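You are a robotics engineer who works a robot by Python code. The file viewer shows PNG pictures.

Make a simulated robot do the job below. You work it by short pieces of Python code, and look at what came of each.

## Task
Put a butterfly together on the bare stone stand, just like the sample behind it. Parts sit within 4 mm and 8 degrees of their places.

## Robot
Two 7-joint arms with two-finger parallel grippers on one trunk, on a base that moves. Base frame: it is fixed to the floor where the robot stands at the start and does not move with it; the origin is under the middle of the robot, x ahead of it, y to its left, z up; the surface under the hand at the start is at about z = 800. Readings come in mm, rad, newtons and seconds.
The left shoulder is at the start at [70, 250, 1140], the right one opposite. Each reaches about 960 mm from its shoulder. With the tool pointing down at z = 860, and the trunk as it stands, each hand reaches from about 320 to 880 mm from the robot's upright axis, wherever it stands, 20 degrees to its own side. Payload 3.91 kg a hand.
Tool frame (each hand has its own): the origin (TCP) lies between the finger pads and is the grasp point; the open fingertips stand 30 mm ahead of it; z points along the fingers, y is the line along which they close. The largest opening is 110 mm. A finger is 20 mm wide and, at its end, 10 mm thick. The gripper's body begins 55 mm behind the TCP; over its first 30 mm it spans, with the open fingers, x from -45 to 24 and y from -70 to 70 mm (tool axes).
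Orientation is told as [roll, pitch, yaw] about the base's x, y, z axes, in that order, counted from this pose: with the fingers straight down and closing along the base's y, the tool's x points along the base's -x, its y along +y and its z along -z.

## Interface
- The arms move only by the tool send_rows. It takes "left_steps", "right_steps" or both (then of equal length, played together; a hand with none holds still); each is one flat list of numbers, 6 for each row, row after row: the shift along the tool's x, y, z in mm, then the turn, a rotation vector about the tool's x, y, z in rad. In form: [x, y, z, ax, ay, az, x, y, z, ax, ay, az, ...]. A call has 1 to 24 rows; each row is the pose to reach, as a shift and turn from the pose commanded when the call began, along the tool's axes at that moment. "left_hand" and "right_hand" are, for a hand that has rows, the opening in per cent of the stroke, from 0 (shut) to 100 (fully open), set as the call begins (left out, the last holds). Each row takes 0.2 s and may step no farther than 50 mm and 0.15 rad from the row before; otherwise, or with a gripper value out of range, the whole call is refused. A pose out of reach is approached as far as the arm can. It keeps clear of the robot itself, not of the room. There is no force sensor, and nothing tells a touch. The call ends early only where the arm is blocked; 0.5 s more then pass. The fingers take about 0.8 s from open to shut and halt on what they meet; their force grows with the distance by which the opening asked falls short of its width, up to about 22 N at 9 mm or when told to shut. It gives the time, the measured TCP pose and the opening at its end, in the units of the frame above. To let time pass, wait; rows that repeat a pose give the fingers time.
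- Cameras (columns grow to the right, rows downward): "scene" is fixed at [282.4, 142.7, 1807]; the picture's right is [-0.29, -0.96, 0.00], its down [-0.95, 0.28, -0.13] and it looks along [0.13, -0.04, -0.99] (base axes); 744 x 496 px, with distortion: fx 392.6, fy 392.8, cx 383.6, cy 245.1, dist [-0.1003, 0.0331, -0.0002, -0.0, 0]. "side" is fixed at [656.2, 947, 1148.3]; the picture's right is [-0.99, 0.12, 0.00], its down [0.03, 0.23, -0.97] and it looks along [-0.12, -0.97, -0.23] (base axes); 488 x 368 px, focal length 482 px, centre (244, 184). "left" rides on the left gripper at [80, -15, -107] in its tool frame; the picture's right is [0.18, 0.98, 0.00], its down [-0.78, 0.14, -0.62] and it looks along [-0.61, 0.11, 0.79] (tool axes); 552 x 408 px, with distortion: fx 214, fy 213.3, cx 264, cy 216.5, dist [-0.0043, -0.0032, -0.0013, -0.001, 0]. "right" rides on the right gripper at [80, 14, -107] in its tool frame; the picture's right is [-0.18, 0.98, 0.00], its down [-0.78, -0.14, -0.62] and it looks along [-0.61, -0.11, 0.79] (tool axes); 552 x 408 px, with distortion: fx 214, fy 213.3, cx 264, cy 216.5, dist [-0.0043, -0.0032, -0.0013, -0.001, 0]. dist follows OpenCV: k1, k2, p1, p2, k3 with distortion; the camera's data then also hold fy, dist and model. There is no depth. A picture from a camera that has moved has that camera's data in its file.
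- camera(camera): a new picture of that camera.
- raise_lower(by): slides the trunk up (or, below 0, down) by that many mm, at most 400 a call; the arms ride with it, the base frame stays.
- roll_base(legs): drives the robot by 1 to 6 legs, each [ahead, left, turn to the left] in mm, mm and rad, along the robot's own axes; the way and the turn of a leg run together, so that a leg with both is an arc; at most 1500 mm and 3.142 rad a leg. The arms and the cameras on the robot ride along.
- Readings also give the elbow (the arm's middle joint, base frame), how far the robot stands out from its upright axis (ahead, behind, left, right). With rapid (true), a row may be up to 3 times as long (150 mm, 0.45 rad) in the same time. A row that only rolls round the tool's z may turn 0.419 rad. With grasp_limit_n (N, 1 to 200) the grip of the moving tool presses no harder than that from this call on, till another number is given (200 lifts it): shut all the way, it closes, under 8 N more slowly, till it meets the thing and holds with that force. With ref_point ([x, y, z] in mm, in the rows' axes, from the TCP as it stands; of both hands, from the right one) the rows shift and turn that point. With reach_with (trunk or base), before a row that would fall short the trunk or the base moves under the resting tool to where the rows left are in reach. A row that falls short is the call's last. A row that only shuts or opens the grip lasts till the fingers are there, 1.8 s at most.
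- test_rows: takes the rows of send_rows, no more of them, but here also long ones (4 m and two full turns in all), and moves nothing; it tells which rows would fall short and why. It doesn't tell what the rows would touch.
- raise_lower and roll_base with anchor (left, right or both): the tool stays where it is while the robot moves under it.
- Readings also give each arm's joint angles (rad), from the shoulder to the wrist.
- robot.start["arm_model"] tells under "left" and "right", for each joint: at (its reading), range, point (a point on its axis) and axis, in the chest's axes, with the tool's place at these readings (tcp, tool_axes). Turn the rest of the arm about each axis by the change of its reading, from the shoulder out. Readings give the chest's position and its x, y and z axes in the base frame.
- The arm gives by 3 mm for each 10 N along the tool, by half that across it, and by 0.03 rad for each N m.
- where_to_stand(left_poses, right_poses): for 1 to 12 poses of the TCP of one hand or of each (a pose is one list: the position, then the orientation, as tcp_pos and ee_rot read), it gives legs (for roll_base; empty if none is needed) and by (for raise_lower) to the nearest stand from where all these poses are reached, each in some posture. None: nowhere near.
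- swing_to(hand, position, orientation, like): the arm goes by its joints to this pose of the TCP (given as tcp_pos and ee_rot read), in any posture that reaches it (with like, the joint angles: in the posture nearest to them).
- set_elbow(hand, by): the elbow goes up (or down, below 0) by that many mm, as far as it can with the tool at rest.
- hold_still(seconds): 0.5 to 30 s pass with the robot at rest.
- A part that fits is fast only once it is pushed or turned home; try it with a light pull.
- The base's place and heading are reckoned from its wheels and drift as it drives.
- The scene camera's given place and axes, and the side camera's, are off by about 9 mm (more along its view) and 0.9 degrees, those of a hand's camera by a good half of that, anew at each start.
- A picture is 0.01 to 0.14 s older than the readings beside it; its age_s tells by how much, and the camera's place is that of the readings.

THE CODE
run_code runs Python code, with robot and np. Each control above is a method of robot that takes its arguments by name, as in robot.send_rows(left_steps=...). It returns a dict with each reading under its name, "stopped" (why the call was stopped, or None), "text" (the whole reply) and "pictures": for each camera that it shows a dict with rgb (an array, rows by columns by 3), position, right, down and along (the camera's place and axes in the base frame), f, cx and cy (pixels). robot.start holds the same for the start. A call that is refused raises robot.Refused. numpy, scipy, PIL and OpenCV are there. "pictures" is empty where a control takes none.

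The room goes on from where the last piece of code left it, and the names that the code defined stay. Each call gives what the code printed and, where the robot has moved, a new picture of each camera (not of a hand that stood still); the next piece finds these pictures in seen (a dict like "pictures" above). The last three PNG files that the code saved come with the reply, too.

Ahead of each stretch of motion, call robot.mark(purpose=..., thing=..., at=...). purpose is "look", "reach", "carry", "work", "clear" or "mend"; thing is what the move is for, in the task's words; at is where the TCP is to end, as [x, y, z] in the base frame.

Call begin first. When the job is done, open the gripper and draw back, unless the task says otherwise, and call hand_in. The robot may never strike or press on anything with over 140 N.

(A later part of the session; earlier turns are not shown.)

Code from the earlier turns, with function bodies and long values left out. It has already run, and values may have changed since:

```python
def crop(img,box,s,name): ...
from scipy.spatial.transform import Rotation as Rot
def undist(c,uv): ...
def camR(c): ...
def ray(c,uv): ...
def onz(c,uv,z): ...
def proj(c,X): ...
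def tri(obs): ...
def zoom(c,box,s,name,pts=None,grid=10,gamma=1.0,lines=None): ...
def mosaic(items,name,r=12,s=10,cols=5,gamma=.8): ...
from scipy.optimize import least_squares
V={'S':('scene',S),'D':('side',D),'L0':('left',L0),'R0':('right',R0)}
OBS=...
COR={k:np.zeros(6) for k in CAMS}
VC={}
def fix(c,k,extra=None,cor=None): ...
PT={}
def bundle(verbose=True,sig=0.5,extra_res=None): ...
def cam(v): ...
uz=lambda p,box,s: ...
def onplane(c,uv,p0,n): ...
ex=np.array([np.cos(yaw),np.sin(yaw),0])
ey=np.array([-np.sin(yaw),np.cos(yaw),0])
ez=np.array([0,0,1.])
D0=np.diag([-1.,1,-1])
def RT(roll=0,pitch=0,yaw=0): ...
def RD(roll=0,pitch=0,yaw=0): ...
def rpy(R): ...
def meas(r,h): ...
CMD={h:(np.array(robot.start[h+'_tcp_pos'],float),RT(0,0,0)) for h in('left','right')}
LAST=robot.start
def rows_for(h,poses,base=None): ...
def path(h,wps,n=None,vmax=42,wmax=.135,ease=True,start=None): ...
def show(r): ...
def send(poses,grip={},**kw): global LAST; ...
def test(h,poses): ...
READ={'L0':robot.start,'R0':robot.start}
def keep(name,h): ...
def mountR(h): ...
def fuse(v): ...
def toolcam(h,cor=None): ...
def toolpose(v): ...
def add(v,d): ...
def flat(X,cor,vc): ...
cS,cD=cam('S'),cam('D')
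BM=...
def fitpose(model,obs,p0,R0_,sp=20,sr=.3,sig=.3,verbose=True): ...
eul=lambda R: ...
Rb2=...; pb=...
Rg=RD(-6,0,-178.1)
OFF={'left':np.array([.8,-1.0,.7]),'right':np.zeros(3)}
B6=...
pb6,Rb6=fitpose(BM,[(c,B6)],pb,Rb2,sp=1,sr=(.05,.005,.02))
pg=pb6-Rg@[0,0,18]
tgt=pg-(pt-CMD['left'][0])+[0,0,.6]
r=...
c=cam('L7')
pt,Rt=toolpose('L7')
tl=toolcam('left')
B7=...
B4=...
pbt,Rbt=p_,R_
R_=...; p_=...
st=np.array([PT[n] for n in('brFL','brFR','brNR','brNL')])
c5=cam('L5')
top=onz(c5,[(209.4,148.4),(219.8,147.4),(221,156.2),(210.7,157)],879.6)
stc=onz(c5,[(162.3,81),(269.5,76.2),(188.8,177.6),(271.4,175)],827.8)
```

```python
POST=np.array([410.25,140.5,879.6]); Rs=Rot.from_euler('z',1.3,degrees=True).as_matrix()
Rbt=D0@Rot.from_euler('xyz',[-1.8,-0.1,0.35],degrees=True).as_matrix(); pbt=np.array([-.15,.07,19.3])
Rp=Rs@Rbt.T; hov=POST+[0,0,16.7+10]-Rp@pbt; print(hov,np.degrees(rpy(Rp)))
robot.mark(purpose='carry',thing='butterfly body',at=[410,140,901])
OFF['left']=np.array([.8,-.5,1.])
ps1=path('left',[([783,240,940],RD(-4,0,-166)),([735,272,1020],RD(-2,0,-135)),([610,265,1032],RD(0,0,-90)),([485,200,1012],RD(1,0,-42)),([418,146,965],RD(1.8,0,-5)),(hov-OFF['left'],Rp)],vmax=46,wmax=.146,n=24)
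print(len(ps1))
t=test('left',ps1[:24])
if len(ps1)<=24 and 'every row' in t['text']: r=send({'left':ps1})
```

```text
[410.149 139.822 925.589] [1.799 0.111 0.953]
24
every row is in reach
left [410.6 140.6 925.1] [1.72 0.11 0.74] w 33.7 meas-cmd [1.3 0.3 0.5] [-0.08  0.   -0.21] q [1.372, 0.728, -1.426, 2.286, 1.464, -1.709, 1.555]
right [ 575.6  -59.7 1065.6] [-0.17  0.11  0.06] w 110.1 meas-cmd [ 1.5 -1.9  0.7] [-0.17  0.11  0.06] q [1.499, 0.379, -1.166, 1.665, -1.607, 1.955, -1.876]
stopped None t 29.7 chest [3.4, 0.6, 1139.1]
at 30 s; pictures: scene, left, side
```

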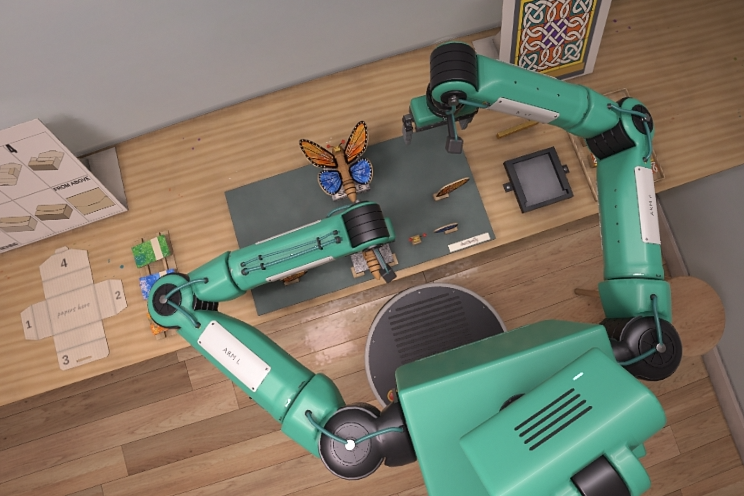

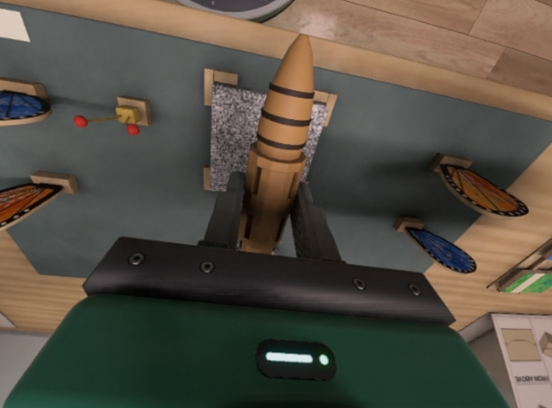

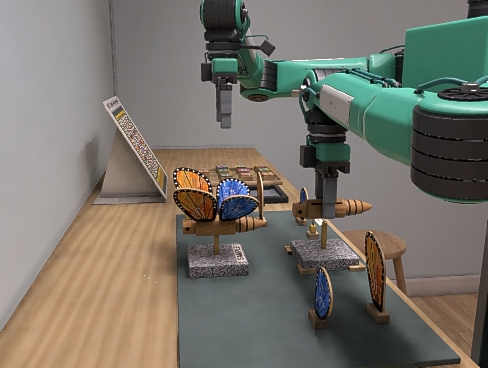

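```python
keep('L8','left'); fuse('L8'); c=cam('L8')
names=[n for n in PT if 0<proj(c,PT[n])[0][0]<552 and 0<proj(c,PT[n])[0][1]<280 and n[:2] in('br','st','hO','hB','hA','ba','ma')]
print(names)
mosaic([(c,proj(c,PT[n])[0],n) for n in names],'a.png',r=10,s=11,cols=6,gamma=.7)
zoom(c,(195,60,345,260),7,'b.png',pts=proj(tl,np.array(list(BM.values()))@Rbt.T+pbt),gamma=.6,grid=5)
zoom(seen['side'],(285,185,380,255),13,'c.png',gamma=.7,grid=5)
```

```text
L8 mount [  78.95   -14.71  -105.831] [[0.1787, 0.9839, -0.0016], [-0.7751, 0.1398, -0.6162], [-0.6061, 0.1114, 0.7876]] 0.029
['matFR', 'brFR', 'brFL', 'brNL', 'stFL', 'stFR', 'stNL', 'stNR', 'stail', 'ballR', 'ballL', 'hOL_NL', 'hOL_NR', 'hOL_FL', 'hOL_FR', 'hBL_NR', 'hBL_NL', 'hBL_FR', 'hOR_NL', 'hOR_NR', 'hOR_FL', 'brNR', 'hBR_NL', 'hAN_NR', 'hAN_NL', 'hAN_FL']
at 30 s; pictures: a.png, b.png, c.png
```

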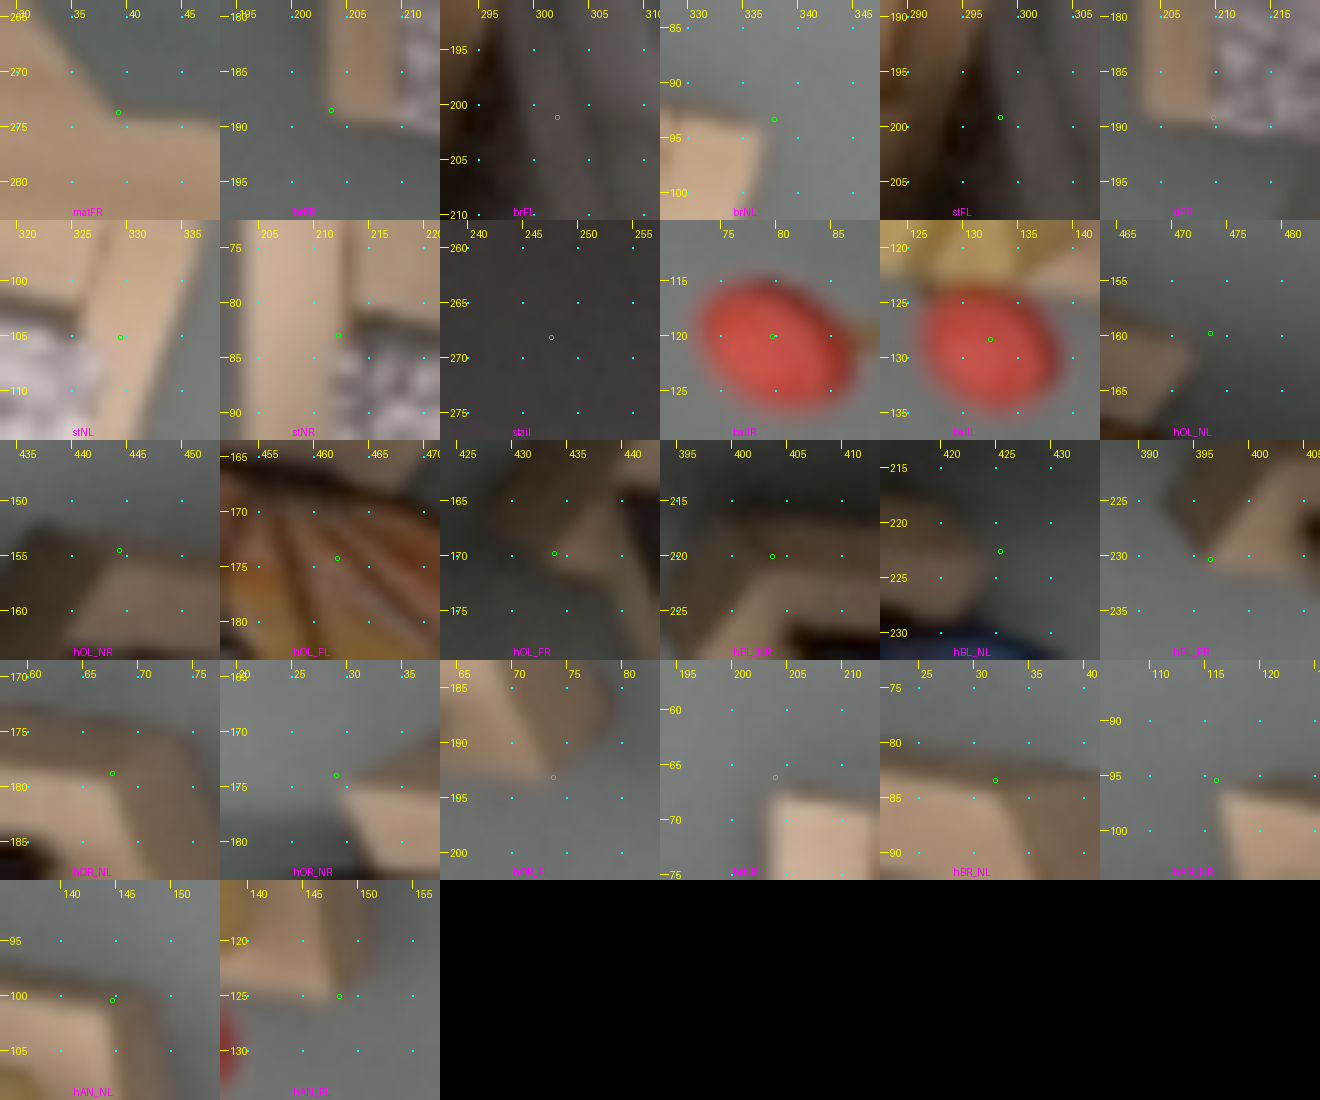

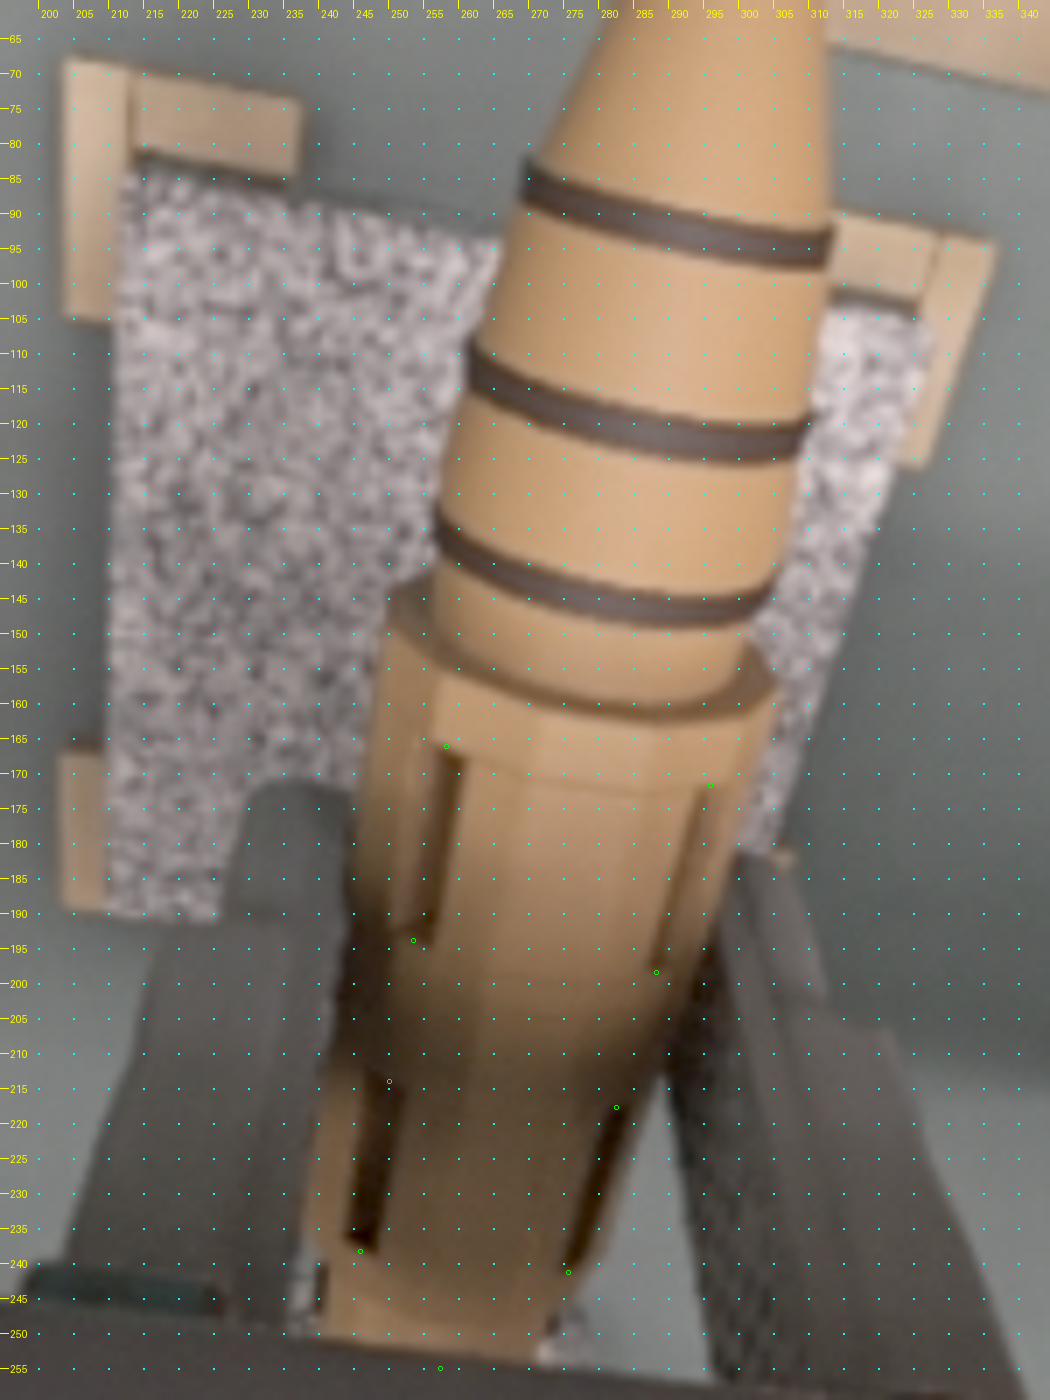

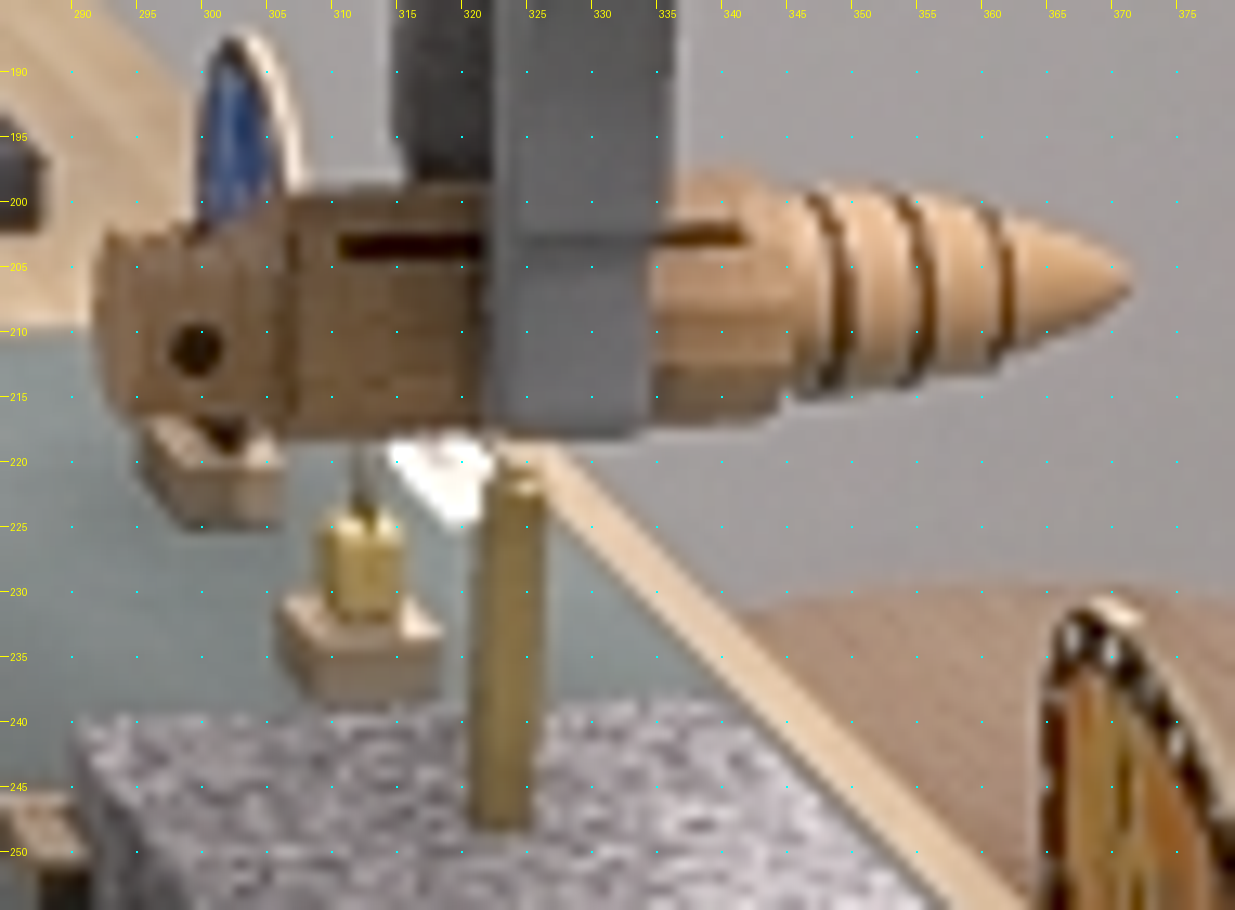

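```python
add('L8',{'matFR':(39,274),'brFR':(203,189.4),'stFR':(209.5,190.4),'brNL':(337.3,94.2),'stNR':(211.7,84),'stNL':(328.6,106),'ballR':(80.1,120.9),'ballL':(132.4,129.3),
'hOL_NL':(472.7,161.3),'hOL_NR':(443.4,156),'hOL_FR':(432.6,171),'hBL_NR':(402.7,221.3),'hBL_FR':(395.3,231.3),'hOR_NL':(67.5,179.7),'hOR_NR':(29,175),'hOR_FL':(73.4,194),'brNR':(203.4,67.6),'hBR_NL':(31.9,84.5),'hAN_NR':(116.1,96.4),'hAN_NL':(144.1,101.4),'hAN_FL':(147.8,126)})
OBS['stNR'].pop('D',None); OBS['stFR'].pop('S',None)
s=bundle(verbose=False,extra_res=flat); cS,cD=cam('S'),cam('D')
print(COR); c=cam('L8'); print({n:(proj(c,PT[n])[0]-OBS[n]['L8']).round(1).tolist() for n in OBS if 'L8' in OBS[n]})
st=np.array([PT[n] for n in('brFL','brFR','brNR','brNL')]); st2=np.array([PT[n] for n in('stFL','stFR','stNR','stNL')]); print(st.mean(0),st2.mean(0),PT['post'])
tl=toolcam('left')
p_,R_=fitpose(BM,[(tl,B7)],np.array([0,0,18.5]),D0,sp=(2,.15,2),sr=(.1,.02,.004)); print(p_,eul(D0@R_))
pt,Rt=toolpose('L8'); print('tool',pt,np.degrees(rpy(Rt)),pt-CMD['left'][0])
pB,RB=pt+Rt@p_,Rt@R_; print('body',pB,eul(RB),'hole mouth',pB+RB@[0,0,-16.7])
print(proj(cD,np.array([BM[n] for n in('sr1','sr4','btail')])@RB.T+pB), proj(cD,PT['post']))
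```

```text
{'scene': array([-0.113, -0.644,  6.315, -0.003,  0.004,  0.001]), 'side': array([ 0.517, -1.407,  6.545, -0.008, -0.002, -0.006]), 'left': array([-2.65 ,  1.058,  2.57 ,  0.003,  0.003,  0.001]), 'right': array([-4.665, -6.055, -3.558,  0.007,  0.   ,  0.001])}
{'matFR': [-0.0, 0.1], 'brFR': [0.1, -0.1], 'brNL': [-0.1, 0.3], 'stFR': [-0.1, -0.1], 'stNL': [0.0, 0.3], 'stNR': [0.2, 0.0], 'ballR': [-0.2, 0.1], 'ballL': [-0.1, 0.1], 'hOL_NL': [-0.2, -0.2], 'hOL_NR': [-0.0, -0.2], 'hOL_FR': [0.2, -0.0], 'hBL_NR': [0.2, -0.3], 'hBL_FR': [0.4, -0.1], 'hOR_NL': [-0.0, -0.1], 'hOR_NR': [-0.1, -0.2], 'hOR_FL': [0.0, -0.1], 'brNR': [0.1, -0.1], 'hBR_NL': [0.0, -0.0], 'hAN_NR': [-0.1, 0.0], 'hAN_NL': [0.2, 0.0], 'hAN_FL': [0.1, 0.0]}
[410.477 140.293 814.932] [410.234 140.241 828.141] [410.55  140.322 879.739]
res [ 0.2  0.3 -0.2  0.2  0.2  0.1  0.2 -0.1 -0.1 -0.  -0.4 -0.3 -0.5 -0.1  0.3 -0. ] 
 sd [0.087 0.107 0.179 0.009 0.005 0.002]
[-0.125  0.07  19.313] [-1.78 -0.25  0.39]
tool [410.563 141.157 924.489] [1.765 0.157 0.816] [ 1.214  0.835 -0.099]
body [410.625 141.823 905.187] [-0.01 -0.11  1.2 ] hole mouth [410.656 141.82  888.487]
[[310.266 203.657]
 [341.483 202.602]
 [371.222 206.481]] [[323.945 221.502]]
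at 30 s; pictures: none, as the robot has not moved
```

```python
from scipy.ndimage import map_coordinates, gaussian_filter
def gray(c): 
    if 'g' not in c: c['g']=gaussian_filter(np.log(c['rgb'].astype(float).mean(2)+10),.6)
    return c['g']
def patchmatch(c0,c1,X,n=ez,r=6,search=4):
    # where does the surface patch round X (seen by c0) lie in c1?
    u0=proj(c0,X)[0]; u1=proj(c1,X)[0]
    if not(r+search<u1[0]<c1['rgb'].shape[1]-r-search-1 and r+search<u1[1]<c1['rgb'].shape[0]-r-search-1): return None,0
    gy,gx=np.mgrid[-r:r+1,-r:r+1]; G=np.c_[gx.ravel(),gy.ravel()].astype(float)
    W=proj(c0,onplane(c1,u1+G,X,n)); T=map_coordinates(gray(c0),W.T[::-1],order=1,mode='nearest'); T=T-T.mean(); T/=np.linalg.norm(T)+1e-9
    g1=gray(c1)
    def f(d):
        I=map_coordinates(g1,(u1+G+d).T[::-1],order=1,mode='nearest'); I=I-I.mean(); return I/(np.linalg.norm(I)+1e-9)-T
    best=min(((dx,dy) for dx in range(-search,search+1) for dy in range(-search,search+1)),key=lambda d:(f(np.array(d))**2).sum())
    s=least_squares(f,np.array(best,float)+.01,diff_step=None,x_scale=1,max_nfev=20)
    return u1+s.x,1-(s.fun**2).sum()/2
def locate(v,pairs,sig=.25,minq=.85,verbose=True):
    h,c=V[v]; VC[v]=np.zeros(6); c1=cam(v); Xs=[];Us=[]
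    for v0,X in pairs:
        u,q=patchmatch(cam(v0),c1,X)
        if q>minq: Xs.append(X);Us.append(u)
    Xs=np.array(Xs);Us=np.array(Us)
    def f(x): return np.r_[((proj(fix(c,h,x),Xs)-Us)/sig).ravel(),x/np.array([.7,.7,.7,.002,.002,.002])]
    s=least_squares(f,np.zeros(6),loss='soft_l1',f_scale=1.5); VC[v]=s.x
    if verbose: print('locate',v,len(Xs),'of',len(pairs),'rms',np.sqrt(np.median((s.fun[:-6]*sig)**2)).round(2),s.x)
    return toolpose(v)
def stonepts(v0,step=12):
    C=np.array([410.3,140.3,828.1]); return [(v0,C+Rs@[x,y,0]) for x in np.arange(-42,43,step) for y in np.arange(-42,43,step) if not(-14<x<30 and -26<y<10)]
def cornerpts(v0): return [(v0,PT[n]) for n in OBS if v0 in OBS[n] and n[:2] in('br','hO','hB','hA','ma')]
print(locate('L8',stonepts('L5')+cornerpts('L5'))[0])
pt,Rt=toolpose('L8'); pbt,Rbt=p_,R_
POST=np.array([410.4,140.3,879.7])
mouth=pt+Rt@(pbt+Rbt@[0,0,-16.7]); d=POST+[0,0,2.5]-mouth; print(mouth,d)
r=send({'left':path('left',[(CMD['left'][0]+d,Rot.from_euler('z',.1,degrees=True).as_matrix()@CMD['left'][1])],n=2)})
```

```text
locate L8 30 of 72 rms 0.11 [-0.243 -0.535  0.059 -0.     0.001 -0.001]
[410.795 140.744 924.192]
[410.93  141.424 888.191] [-0.53  -1.124 -5.991]
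left [410.2 140.3 919.2] [1.72 0.11 0.74] w 33.7 meas-cmd [1.4 1.1 0.6] [-0.08  0.   -0.31] q [1.361, 0.726, -1.433, 2.286, 1.449, -1.703, 1.555]
right [ 575.6  -59.7 1065.6] [-0.17  0.11  0.06] w 110.1 meas-cmd [ 1.5 -1.9  0.7] [-0.17  0.11  0.06] q [1.499, 0.379, -1.166, 1.665, -1.607, 1.955, -1.876]
stopped None t 30.4 chest [3.5, 0.6, 1139.1]
at 30 s; pictures: scene, left, side
```

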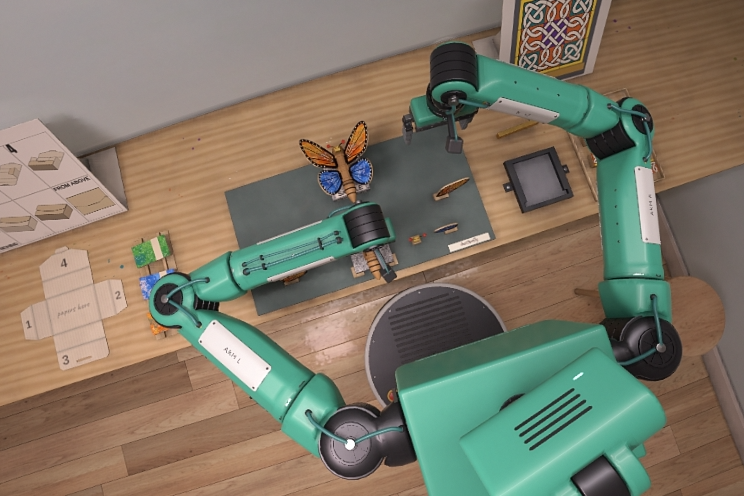

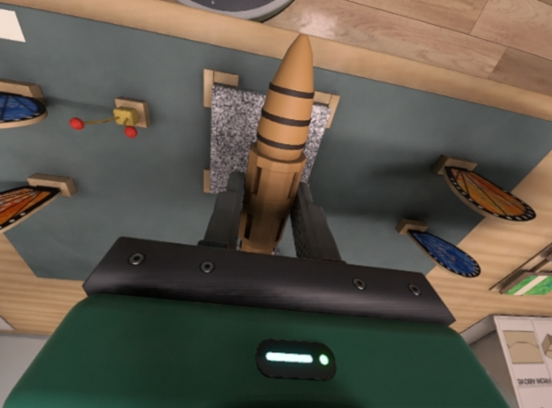

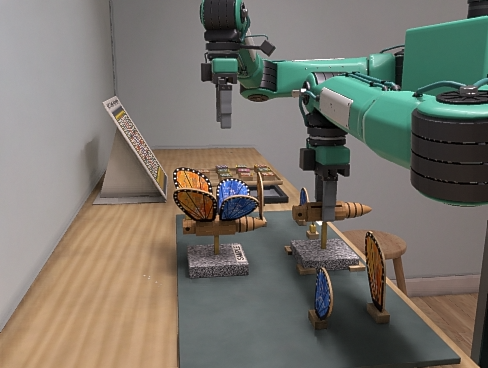

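```python
keep('L9','left'); fuse('L9')
pt,Rt=locate('L9',stonepts('L5')+cornerpts('L5')+cornerpts('L8'))
print(pt,np.degrees(rpy(Rt)),'mouth-post',pt+Rt@(pbt+Rbt@[0,0,-16.7])-POST,eul(Rt@Rbt))
zoom(seen['side'],(285,185,380,255),13,'c.png',gamma=.7,grid=5,pts=proj(cD,np.array([BM[n] for n in('sr1','sr4','btail')])@(Rt@Rbt).T+pt+Rt@pbt))
```

```text
L9 mount [  78.547  -14.162 -107.616] [[0.1781, 0.984, -0.0019], [-0.7751, 0.1392, -0.6163], [-0.6062, 0.1112, 0.7875]] 0.028
locate L9 46 of 88 rms 0.12 [-1.013 -0.727  0.244 -0.     0.001 -0.001]
[410.731 139.95  918.926] [1.823 0.081 0.814] mouth-post [0.472 0.35  3.225] [ 0.04 -0.18  1.19]
at 30 s; pictures: c.png
```

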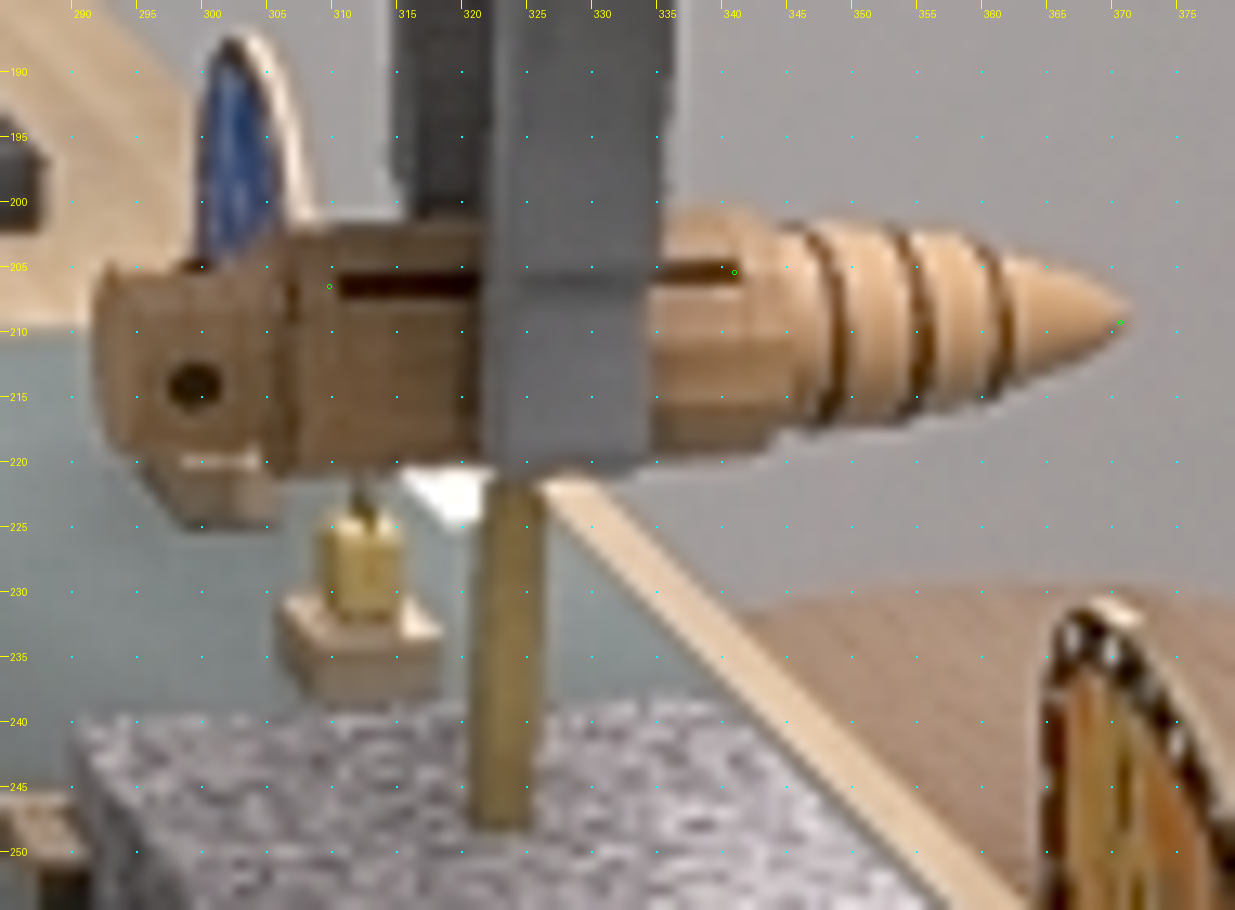

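```python
robot.mark(purpose='work',thing='butterfly body',at=[410,140,901])
p0,R0c=CMD['left']
r=send({'left':[(p0+[-.3,-.35,-2],R0c),(p0+[-.3,-.35,-5],R0c),(p0+[-.3,-.35,-8.5],R0c)]})
def snap(name,h):
    q=robot.camera(camera=h)['pictures'][h]; V[name]=(h,q); READ[name]=LAST; fuse(name); return q
def inhand(v,v0,uvs,r=6):
    g0,g1=gray(V[v0][1]),gray(V[v][1]); out=[]
    gy,gx=np.mgrid[-r:r+1,-r:r+1]; G=np.c_[gx.ravel(),gy.ravel()].astype(float)
    for u in uvs:
        u=np.array(u,float); T=map_coordinates(g0,(u+G).T[::-1],order=1); T-=T.mean(); T/=np.linalg.norm(T)
        def f(d):
            I=map_coordinates(g1,(u+G+d).T[::-1],order=1); I-=I.mean(); return I/np.linalg.norm(I)-T
        b=min(((dx,dy) for dx in range(-5,6) for dy in range(-5,6)),key=lambda d:(f(np.array(d))**2).sum())
        out.append(least_squares(f,np.array(b)+.01).x.round(2).tolist())
    return out
snap('L10','left')
pt,Rt=locate('L10',stonepts('L5')+cornerpts('L5')+cornerpts('L8'))
print(pt,np.degrees(rpy(Rt)),'mouth-post',pt+Rt@(pbt+Rbt@[0,0,-16.7])-POST,eul(Rt@Rbt))
BUV=[(258,166),(296,172),(246,238),(303,36),(272,87),(309,121)]
print(inhand('L10','L9',BUV))
```

```text
left [411.2 139.3 911. ] [1.72 0.   0.74] w 33.7 meas-cmd [2.7 0.5 0.9] [-0.08 -0.11 -0.31] q [1.346, 0.726, -1.443, 2.285, 1.422, -1.693, 1.557]
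right [ 576.3  -58.  1065.1] [-0.17  0.23  0.06] w 110.1 meas-cmd [ 2.2 -0.2  0.2] [-0.17  0.23  0.06] q [1.499, 0.379, -1.166, 1.665, -1.607, 1.955, -1.876]
stopped None t 31.5 chest [5.0, 1.3, 1138.4]
locate L10 46 of 88 rms 0.11 [-0.51  -0.369 -0.209  0.001  0.001  0.   ]
[410.954 139.236 909.871] [1.753 0.008 0.877] mouth-post [ 0.74  -0.407 -5.83 ] [-0.03 -0.26  1.26]
[[-0.21, -0.11], [-0.15, 0.53], [-0.26, 0.29], [0.59, 0.4], [0.38, 0.08], [0.59, 0.25]]
at 31 s; pictures: scene, left, side
```

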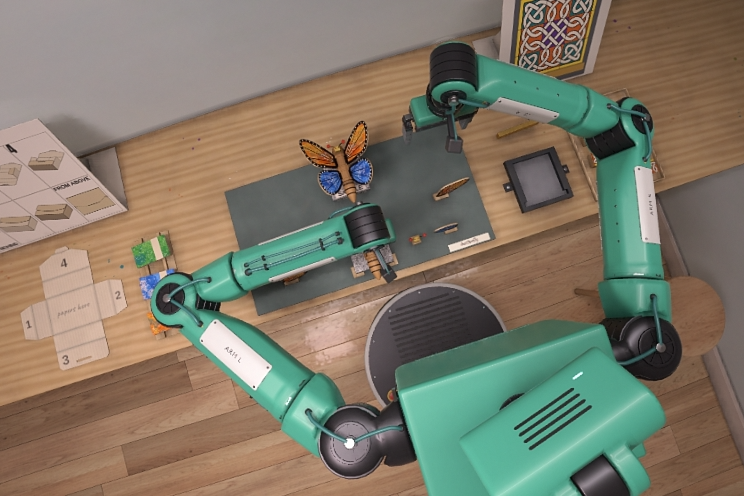

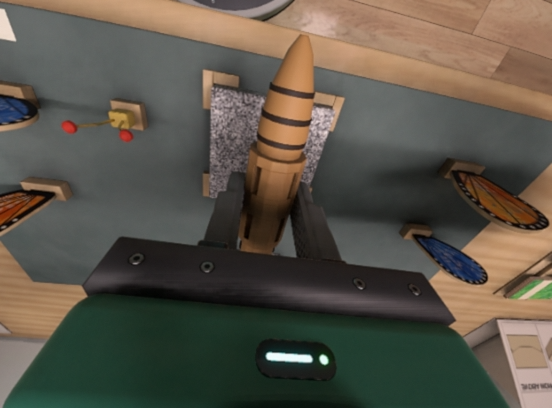

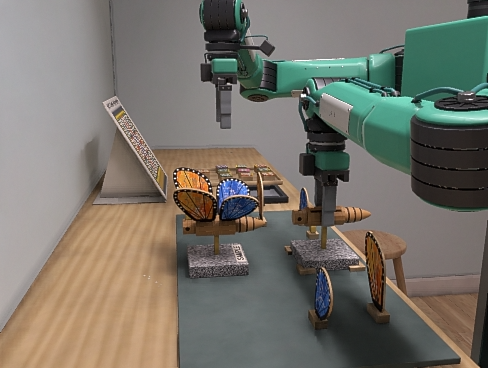

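```python
p0,R0c=CMD['left']
r=send({'left':[(p0+[-.3,.2,-z],R0c) for z in(4,8,11,13,13)]})
snap('L11','left')
pt,Rt=locate('L11',stonepts('L5')+cornerpts('L5')+cornerpts('L8'))
print(pt,np.degrees(rpy(Rt)),'mouth-post',pt+Rt@(pbt+Rbt@[0,0,-16.7])-POST,eul(Rt@Rbt))
print(inhand('L11','L9',BUV))
```

```text
left [410.4 138.7 902. ] [ 1.6  -0.17  0.86] w 33.7 meas-cmd [ 2.2 -0.3  4.9] [-0.19 -0.29 -0.19] q [1.328, 0.728, -1.457, 2.281, 1.395, -1.682, 1.552]
right [ 574.1  -59.  1066. ] [-0.17  0.11  0.06] w 110.1 meas-cmd [ 0.  -1.2  1.1] [-0.17  0.11  0.06] q [1.499, 0.379, -1.166, 1.665, -1.607, 1.953, -1.876]
stopped None t 32.5 chest [4.9, 1.2, 1139.6]
locate L11 46 of 88 rms 0.13 [-0.201 -0.477  0.867 -0.     0.002 -0.   ]
[410.827 139.175 900.656] [ 1.732 -0.132  0.885] mouth-post [  0.702  -0.48  -15.045] [-0.05 -0.4   1.27]
[[-0.18, -0.13], [-0.12, 0.29], [-0.24, 0.28], [0.4, 1.17], [0.4, 0.11], [0.76, 0.31]]
at 33 s; pictures: scene, left, side
```

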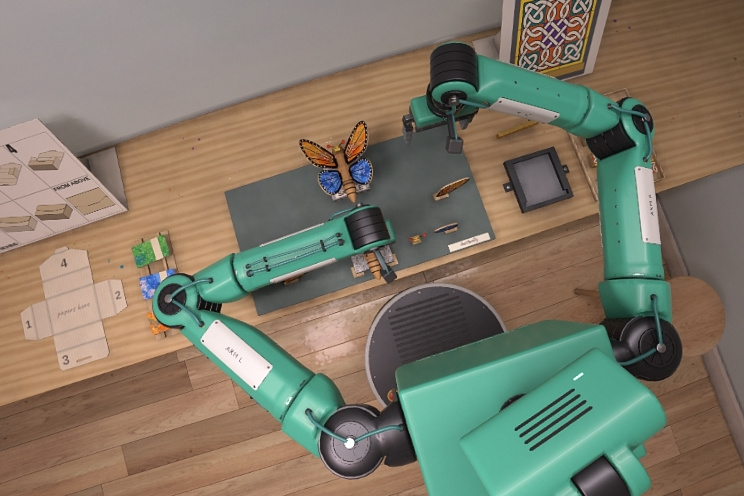

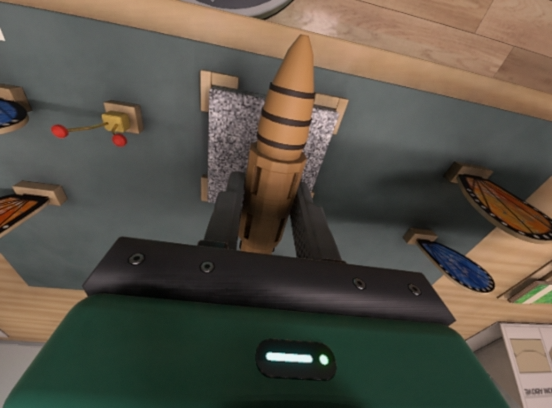

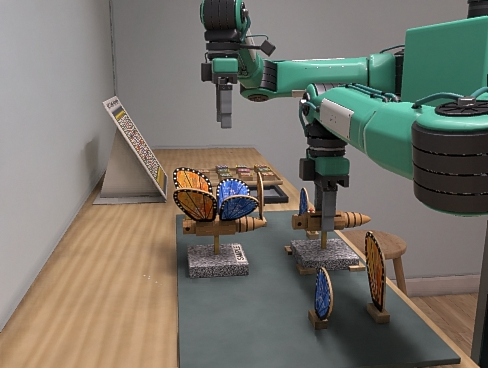

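```python
zoom(seen['side'],(175,195,380,262),7,'a.png',gamma=.7,grid=5)
def darkc(c,uv,r=3):
    g=c['rgb'].astype(float).mean(2); u,v=int(round(uv[0])),int(round(uv[1])); w=g[v-r:v+r+1,u-r:u+r+1]; w=np.clip(np.percentile(w,70)-w,0,None)
    gy,gx=np.mgrid[-r:r+1,-r:r+1]; return np.array([u+(w*gx).sum()/w.sum(),v+(w*gy).sum()/w.sum()])
e1=darkc(seen['side'],(187,228.3)); e2=darkc(seen['side'],(298.3,224)); print(e1,e2)
print(onplane(cD,e1,[604,145+13.5,0],ey),onplane(cD,e2,[410.4,140.3+13.5,0],ey))
```

```text
[187.172 228.867] [298.866 223.749]
[[654.379 159.687 881.47 ]] [[460.053 154.97  882.101]]
at 33 s; pictures: a.png
```

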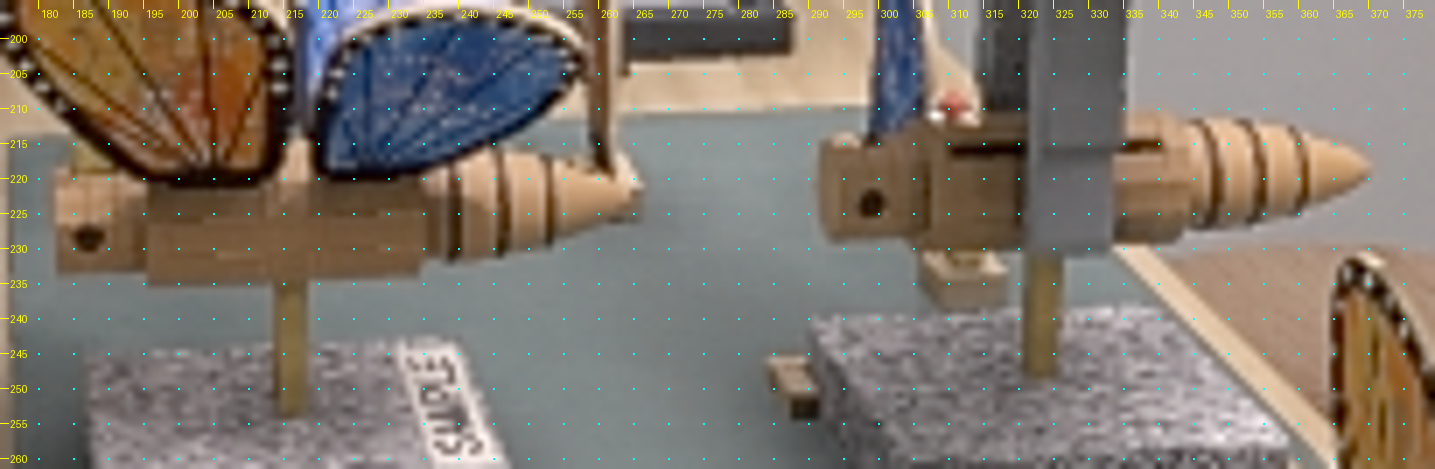

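```python
p0,R0c=CMD['left']
r=send({'left':[(p0+[0,0,z],R0c) for z in(3,5.3)]})
snap('L12','left')
pt,Rt=locate('L12',stonepts('L5')+cornerpts('L5')+cornerpts('L8'))
print(pt,np.degrees(rpy(Rt)),'mouth-post',pt+Rt@(pbt+Rbt@[0,0,-16.7])-POST,eul(Rt@Rbt))
print(inhand('L12','L9',BUV))
q=robot.camera(camera='side')['pictures']['side']; print(darkc(q,(298.3,224)))
```

```text
left [409.8 139.6 901.9] [ 1.72 -0.06  0.8 ] w 33.6 meas-cmd [ 1.6  0.6 -0.5] [-0.08 -0.17 -0.25] q [1.33, 0.726, -1.454, 2.283, 1.4, -1.684, 1.553]
right [ 574.6  -58.9 1065.9] [-0.17  0.11  0.06] w 110.1 meas-cmd [ 0.5 -1.1  1. ] [-0.17  0.11  0.06] q [1.501, 0.379, -1.166, 1.665, -1.606, 1.955, -1.874]
stopped None t 33.4 chest [5.2, 0.8, 1137.6]
locate L12 46 of 88 rms 0.17 [-0.532  0.582  0.564  0.001  0.001  0.   ]
[410.828 139.236 901.26 ] [1.73  0.114 0.857] mouth-post [  0.548  -0.423 -14.443] [-0.05 -0.15  1.24]
[[-0.22, -0.12], [-0.12, 0.35], [-0.34, 0.3], [0.68, 0.54], [0.46, 0.13], [0.74, 0.35]]
[299.095 223.493]
at 33 s; pictures: scene, side
```

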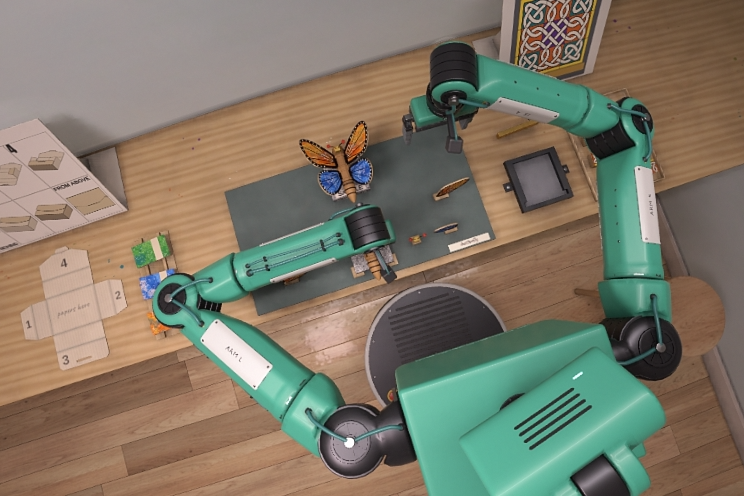

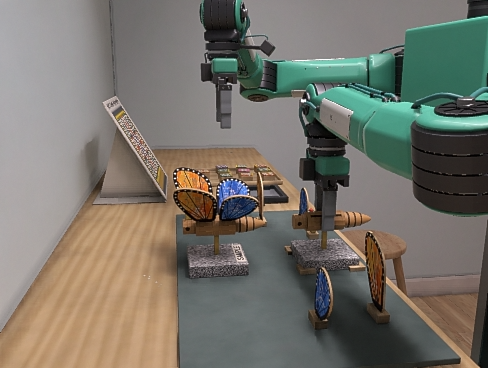

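```python
def hframe(k,L):
    NR,NL=PT[k+'_NR'],PT[k+'_NL']; return (NR+NL)/2+ex*9.0
yaw=np.radians(1.3); ex=Rs[:,0]; ey=Rs[:,1]
H={k:hframe(k,0) for k in('hOL','hBL','hOR','hBR')}
for k in H: print(k,H[k],PT[k+'_NL']-PT[k+'_NR'])
print(PT['hOL_FL']-PT['hOL_NL'],PT['hOL_FR']-PT['hOL_NR'],PT['hBL_FR']-PT['hBL_NR'],PT['hOR_FL']-PT['hOR_NL'],PT['hAN_FL']-PT['hAN_NL'],PT['hAN_NL']-PT['hAN_NR'])
c1=cam('L1')
dots=[uz(p,(0,0),8) for p in[(294,401),(234,412),(176,437),(132,484),(108,554),(106,641),(118,733),(141,823),(174,911),(229,985),(298,1002),(354,981),(400,944),(440,905),(473,860),(502,812)]]
X=onplane(c1,dots,H['hOL']+ex*1.7,ex); print(((X-H['hOL'])@Rs).round(1)[:,1:].tolist())
X=onplane(c1,[(55,43.7),(63,45),(67,49),(75,77),(70,88)],H['hOL']+ex*1.7,ex); print('root',((X-H['hOL'])@Rs).round(1)[:,1:].tolist())
dots=[uz(p,(0,0),8) for p in[(1043,597),(1012,594),(979,577),(947,541),(913,482),(884,408),(862,318),(851,235),(849,160),(858,95),(878,52),(911,42),(950,65)]]
X=onplane(c1,dots,H['hBL']+ex*1.7,ex); print(((X-H['hBL'])@Rs).round(1)[:,1:].tolist())
c8=cam('L8')
zoom(c8,(60,85,165,145),12,'a.png',gamma=.7,grid=5)
zoom(cam('L11'),(40,90,155,160),11,'b.png',gamma=.7,grid=5)
```

```text
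hOL [390.912 350.356 818.394] [-0.828 37.131  0.048]
hBL [480.108 357.671 818.55 ] [-1.099 32.355  0.202]
hOR [490.24  -76.772 818.473] [-0.819 37.237 -0.03 ]
hBR [400.339 -72.918 818.548] [-0.778 33.095  0.315]
[17.542  0.448 -0.025] [17.769  0.46   0.067] [18.063  0.672  0.08 ] [18.121  0.377  0.182] [20.676  0.518  0.134] [-0.405 22.891  0.001]
[[9.9, 47.1], [8.9, 56.9], [6.6, 66.7], [2.2, 75.4], [-4.4, 82.6], [-12.8, 88.0], [-21.9, 92.1], [-31.3, 94.7], [-41.1, 96.2], [-50.6, 93.9], [-54.9, 85.7], [-54.7, 76.1], [-52.2, 66.4], [-49.1, 57.0], [-44.9, 48.1], [-40.0, 39.3]]
root [[15.1, 18.3], [14.0, 6.5], [10.2, 2.1], [-18.4, 4.5], [-28.8, 19.5]]
[[-6.7, 42.6], [-5.7, 50.6], [-3.3, 57.9], [0.9, 63.5], [7.2, 68.0], [14.5, 70.5], [22.9, 70.5], [30.4, 68.7], [37.1, 65.6], [43.1, 60.6], [47.4, 54.4], [49.2, 46.5], [48.0, 38.4]]
at 33 s; pictures: a.png, b.png
```

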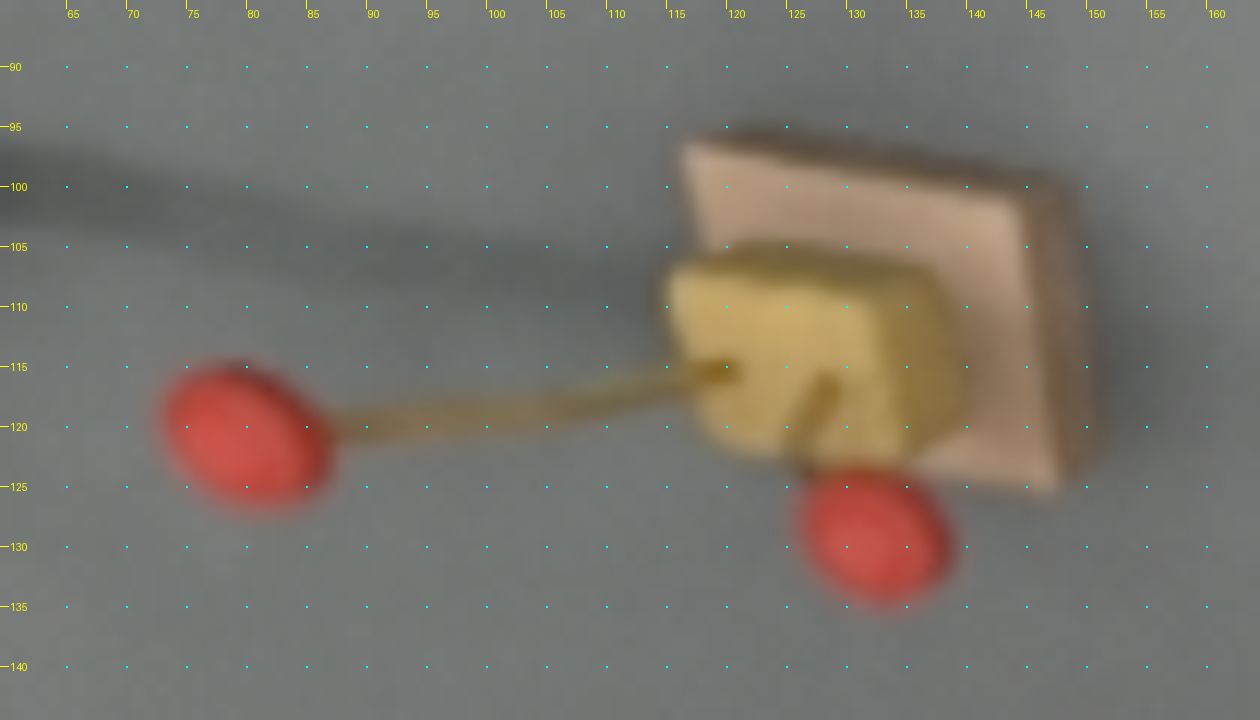

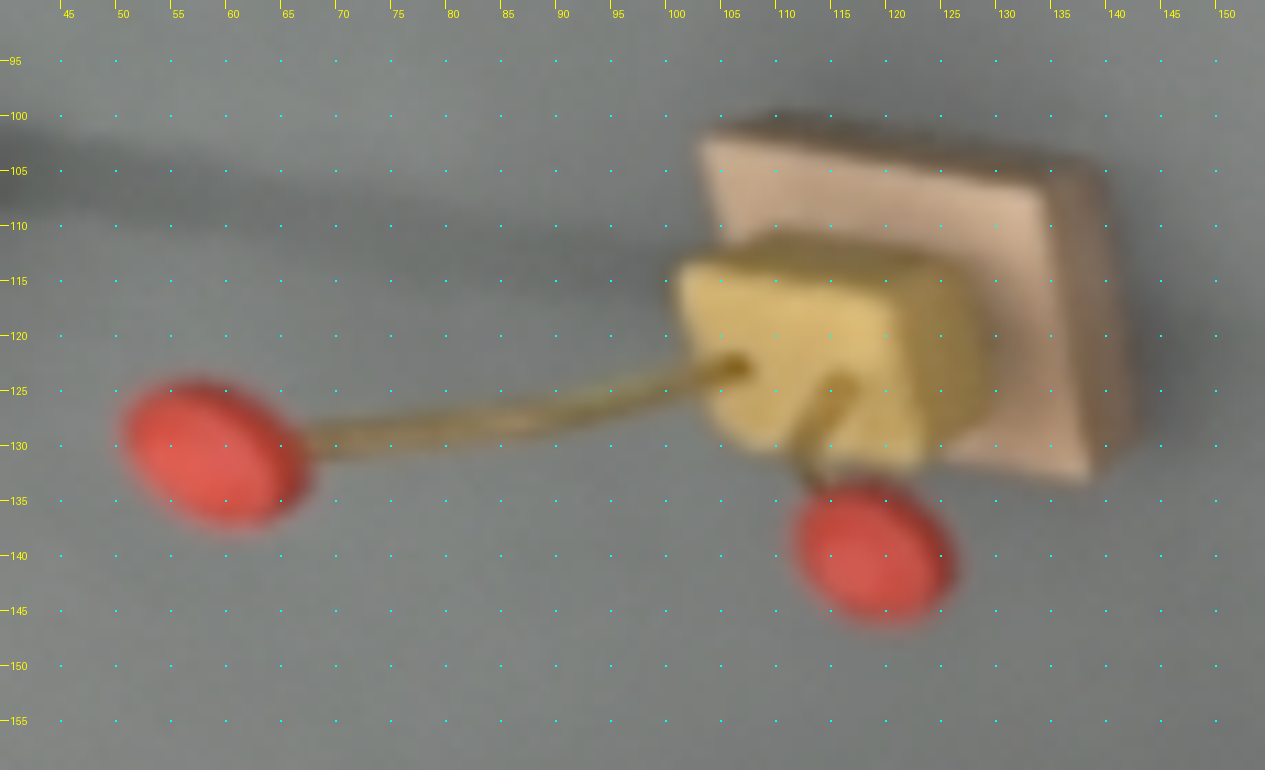

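```python
BODY=(np.array([410.6,140.2,881.7]),Rs.copy())
Rw=RD(0,0,1.3-90)
OFF['left']=np.array([1.6,.6,0.])
preOL=H['hOL']+[0,0,58+95]
robot.mark(purpose='clear',thing='butterfly body',at=preOL.round(0).tolist())
p0,R0c=CMD['left']
ps=[CMD['left']]+path('left',[(p0+[0,0,45],R0c),([405,185,975],RD(0,0,-20)),([395,290,982],RD(0,0,-62)),(preOL-OFF['left'],Rw)])
print(len(ps)); t=test('left',ps)
if 'every row' in t['text']: r=send({'left':ps},{'left':48})
```

```text
15
every row is in reach
left [389.4 350.1 972. ] [ -0.34  -0.23 -88.35] w 52.7 meas-cmd [0.1 0.3 0.6] [-0.24  0.34  0.35] q [1.335, 1.389, -1.246, 2.358, 1.609, -1.665, -0.578]
right [ 574.7  -58.1 1066.5] [-0.17  0.11  0.06] w 110.1 meas-cmd [ 0.6 -0.3  1.6] [-0.17  0.11  0.06] q [1.492, 0.38, -1.169, 1.667, -1.613, 1.948, -1.878]
stopped None t 37.6 chest [4.0, 1.7, 1142.8]
at 38 s; pictures: scene, left, side
```

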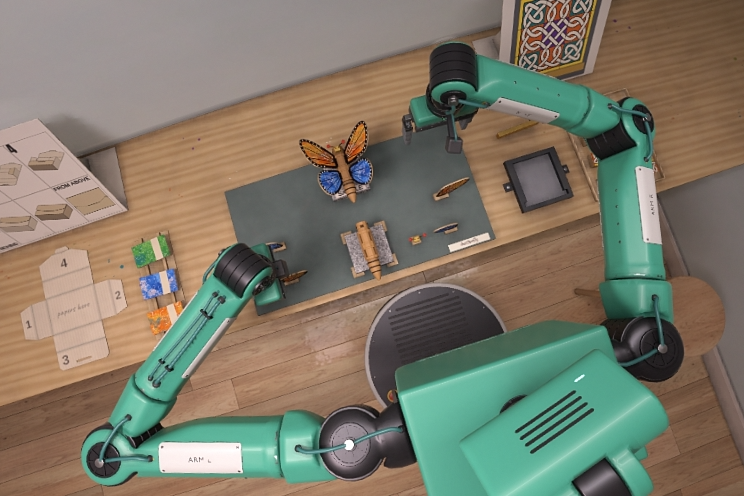

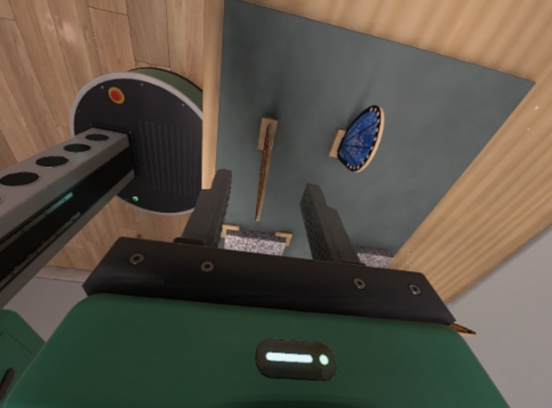

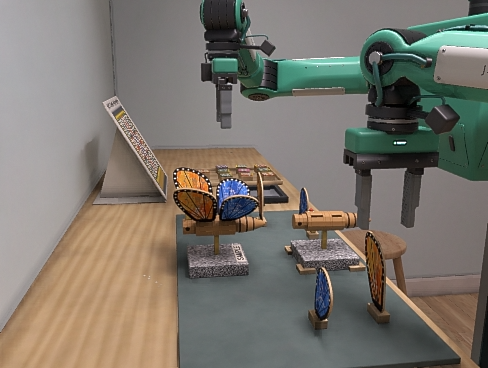

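```python
keep('L13','left'); fuse('L13')
HA=(PT['hAN_NR']+PT['hAN_FL'])/2; print(HA,(PT['ballR']+PT['ballL'])/2)
robot.mark(purpose='reach',thing='antennae',at=[398,20,851])
CMD['right']=(np.array([574.6,-58.6,1065.6]),RD(0,0,0))
ps=path('right',[([470,-10,1010],RD(0,0,-48)),(HA+[0,0,105],Rw)])
print(len(ps)); t=test('right',ps+[(HA+[0,0,32],Rw)])
if 'every row' in t['text']: r=send({'right':ps},{'right':32})
```

```text
L13 mount [  79.57   -13.346 -107.341] [[0.1778, 0.9841, -0.0017], [-0.7771, 0.1394, -0.6137], [-0.6037, 0.1104, 0.7895]] 0.053
[398.038  20.548 818.472] [398.261  20.24  860.757]
13
every row is in reach
left [389.6 349.6 972.3] [ -0.34  -0.23 -88.35] w 52.7 meas-cmd [ 0.3 -0.2  0.9] [-0.24  0.34  0.35] q [1.393, 1.388, -1.283, 2.356, 1.63, -1.674, -0.574]
right [397.5  20.  924.8] [ -0.11  -0.17 -88.41] w 35.1 meas-cmd [-0.5 -0.5  1.3] [-0.17  0.11  0.29] q [1.541, 0.291, -1.602, 2.093, -1.618, 1.553, 0.202]
stopped None t 41.4 chest [3.4, 1.2, 1135.3]
at 41 s; pictures: scene, right, side
```

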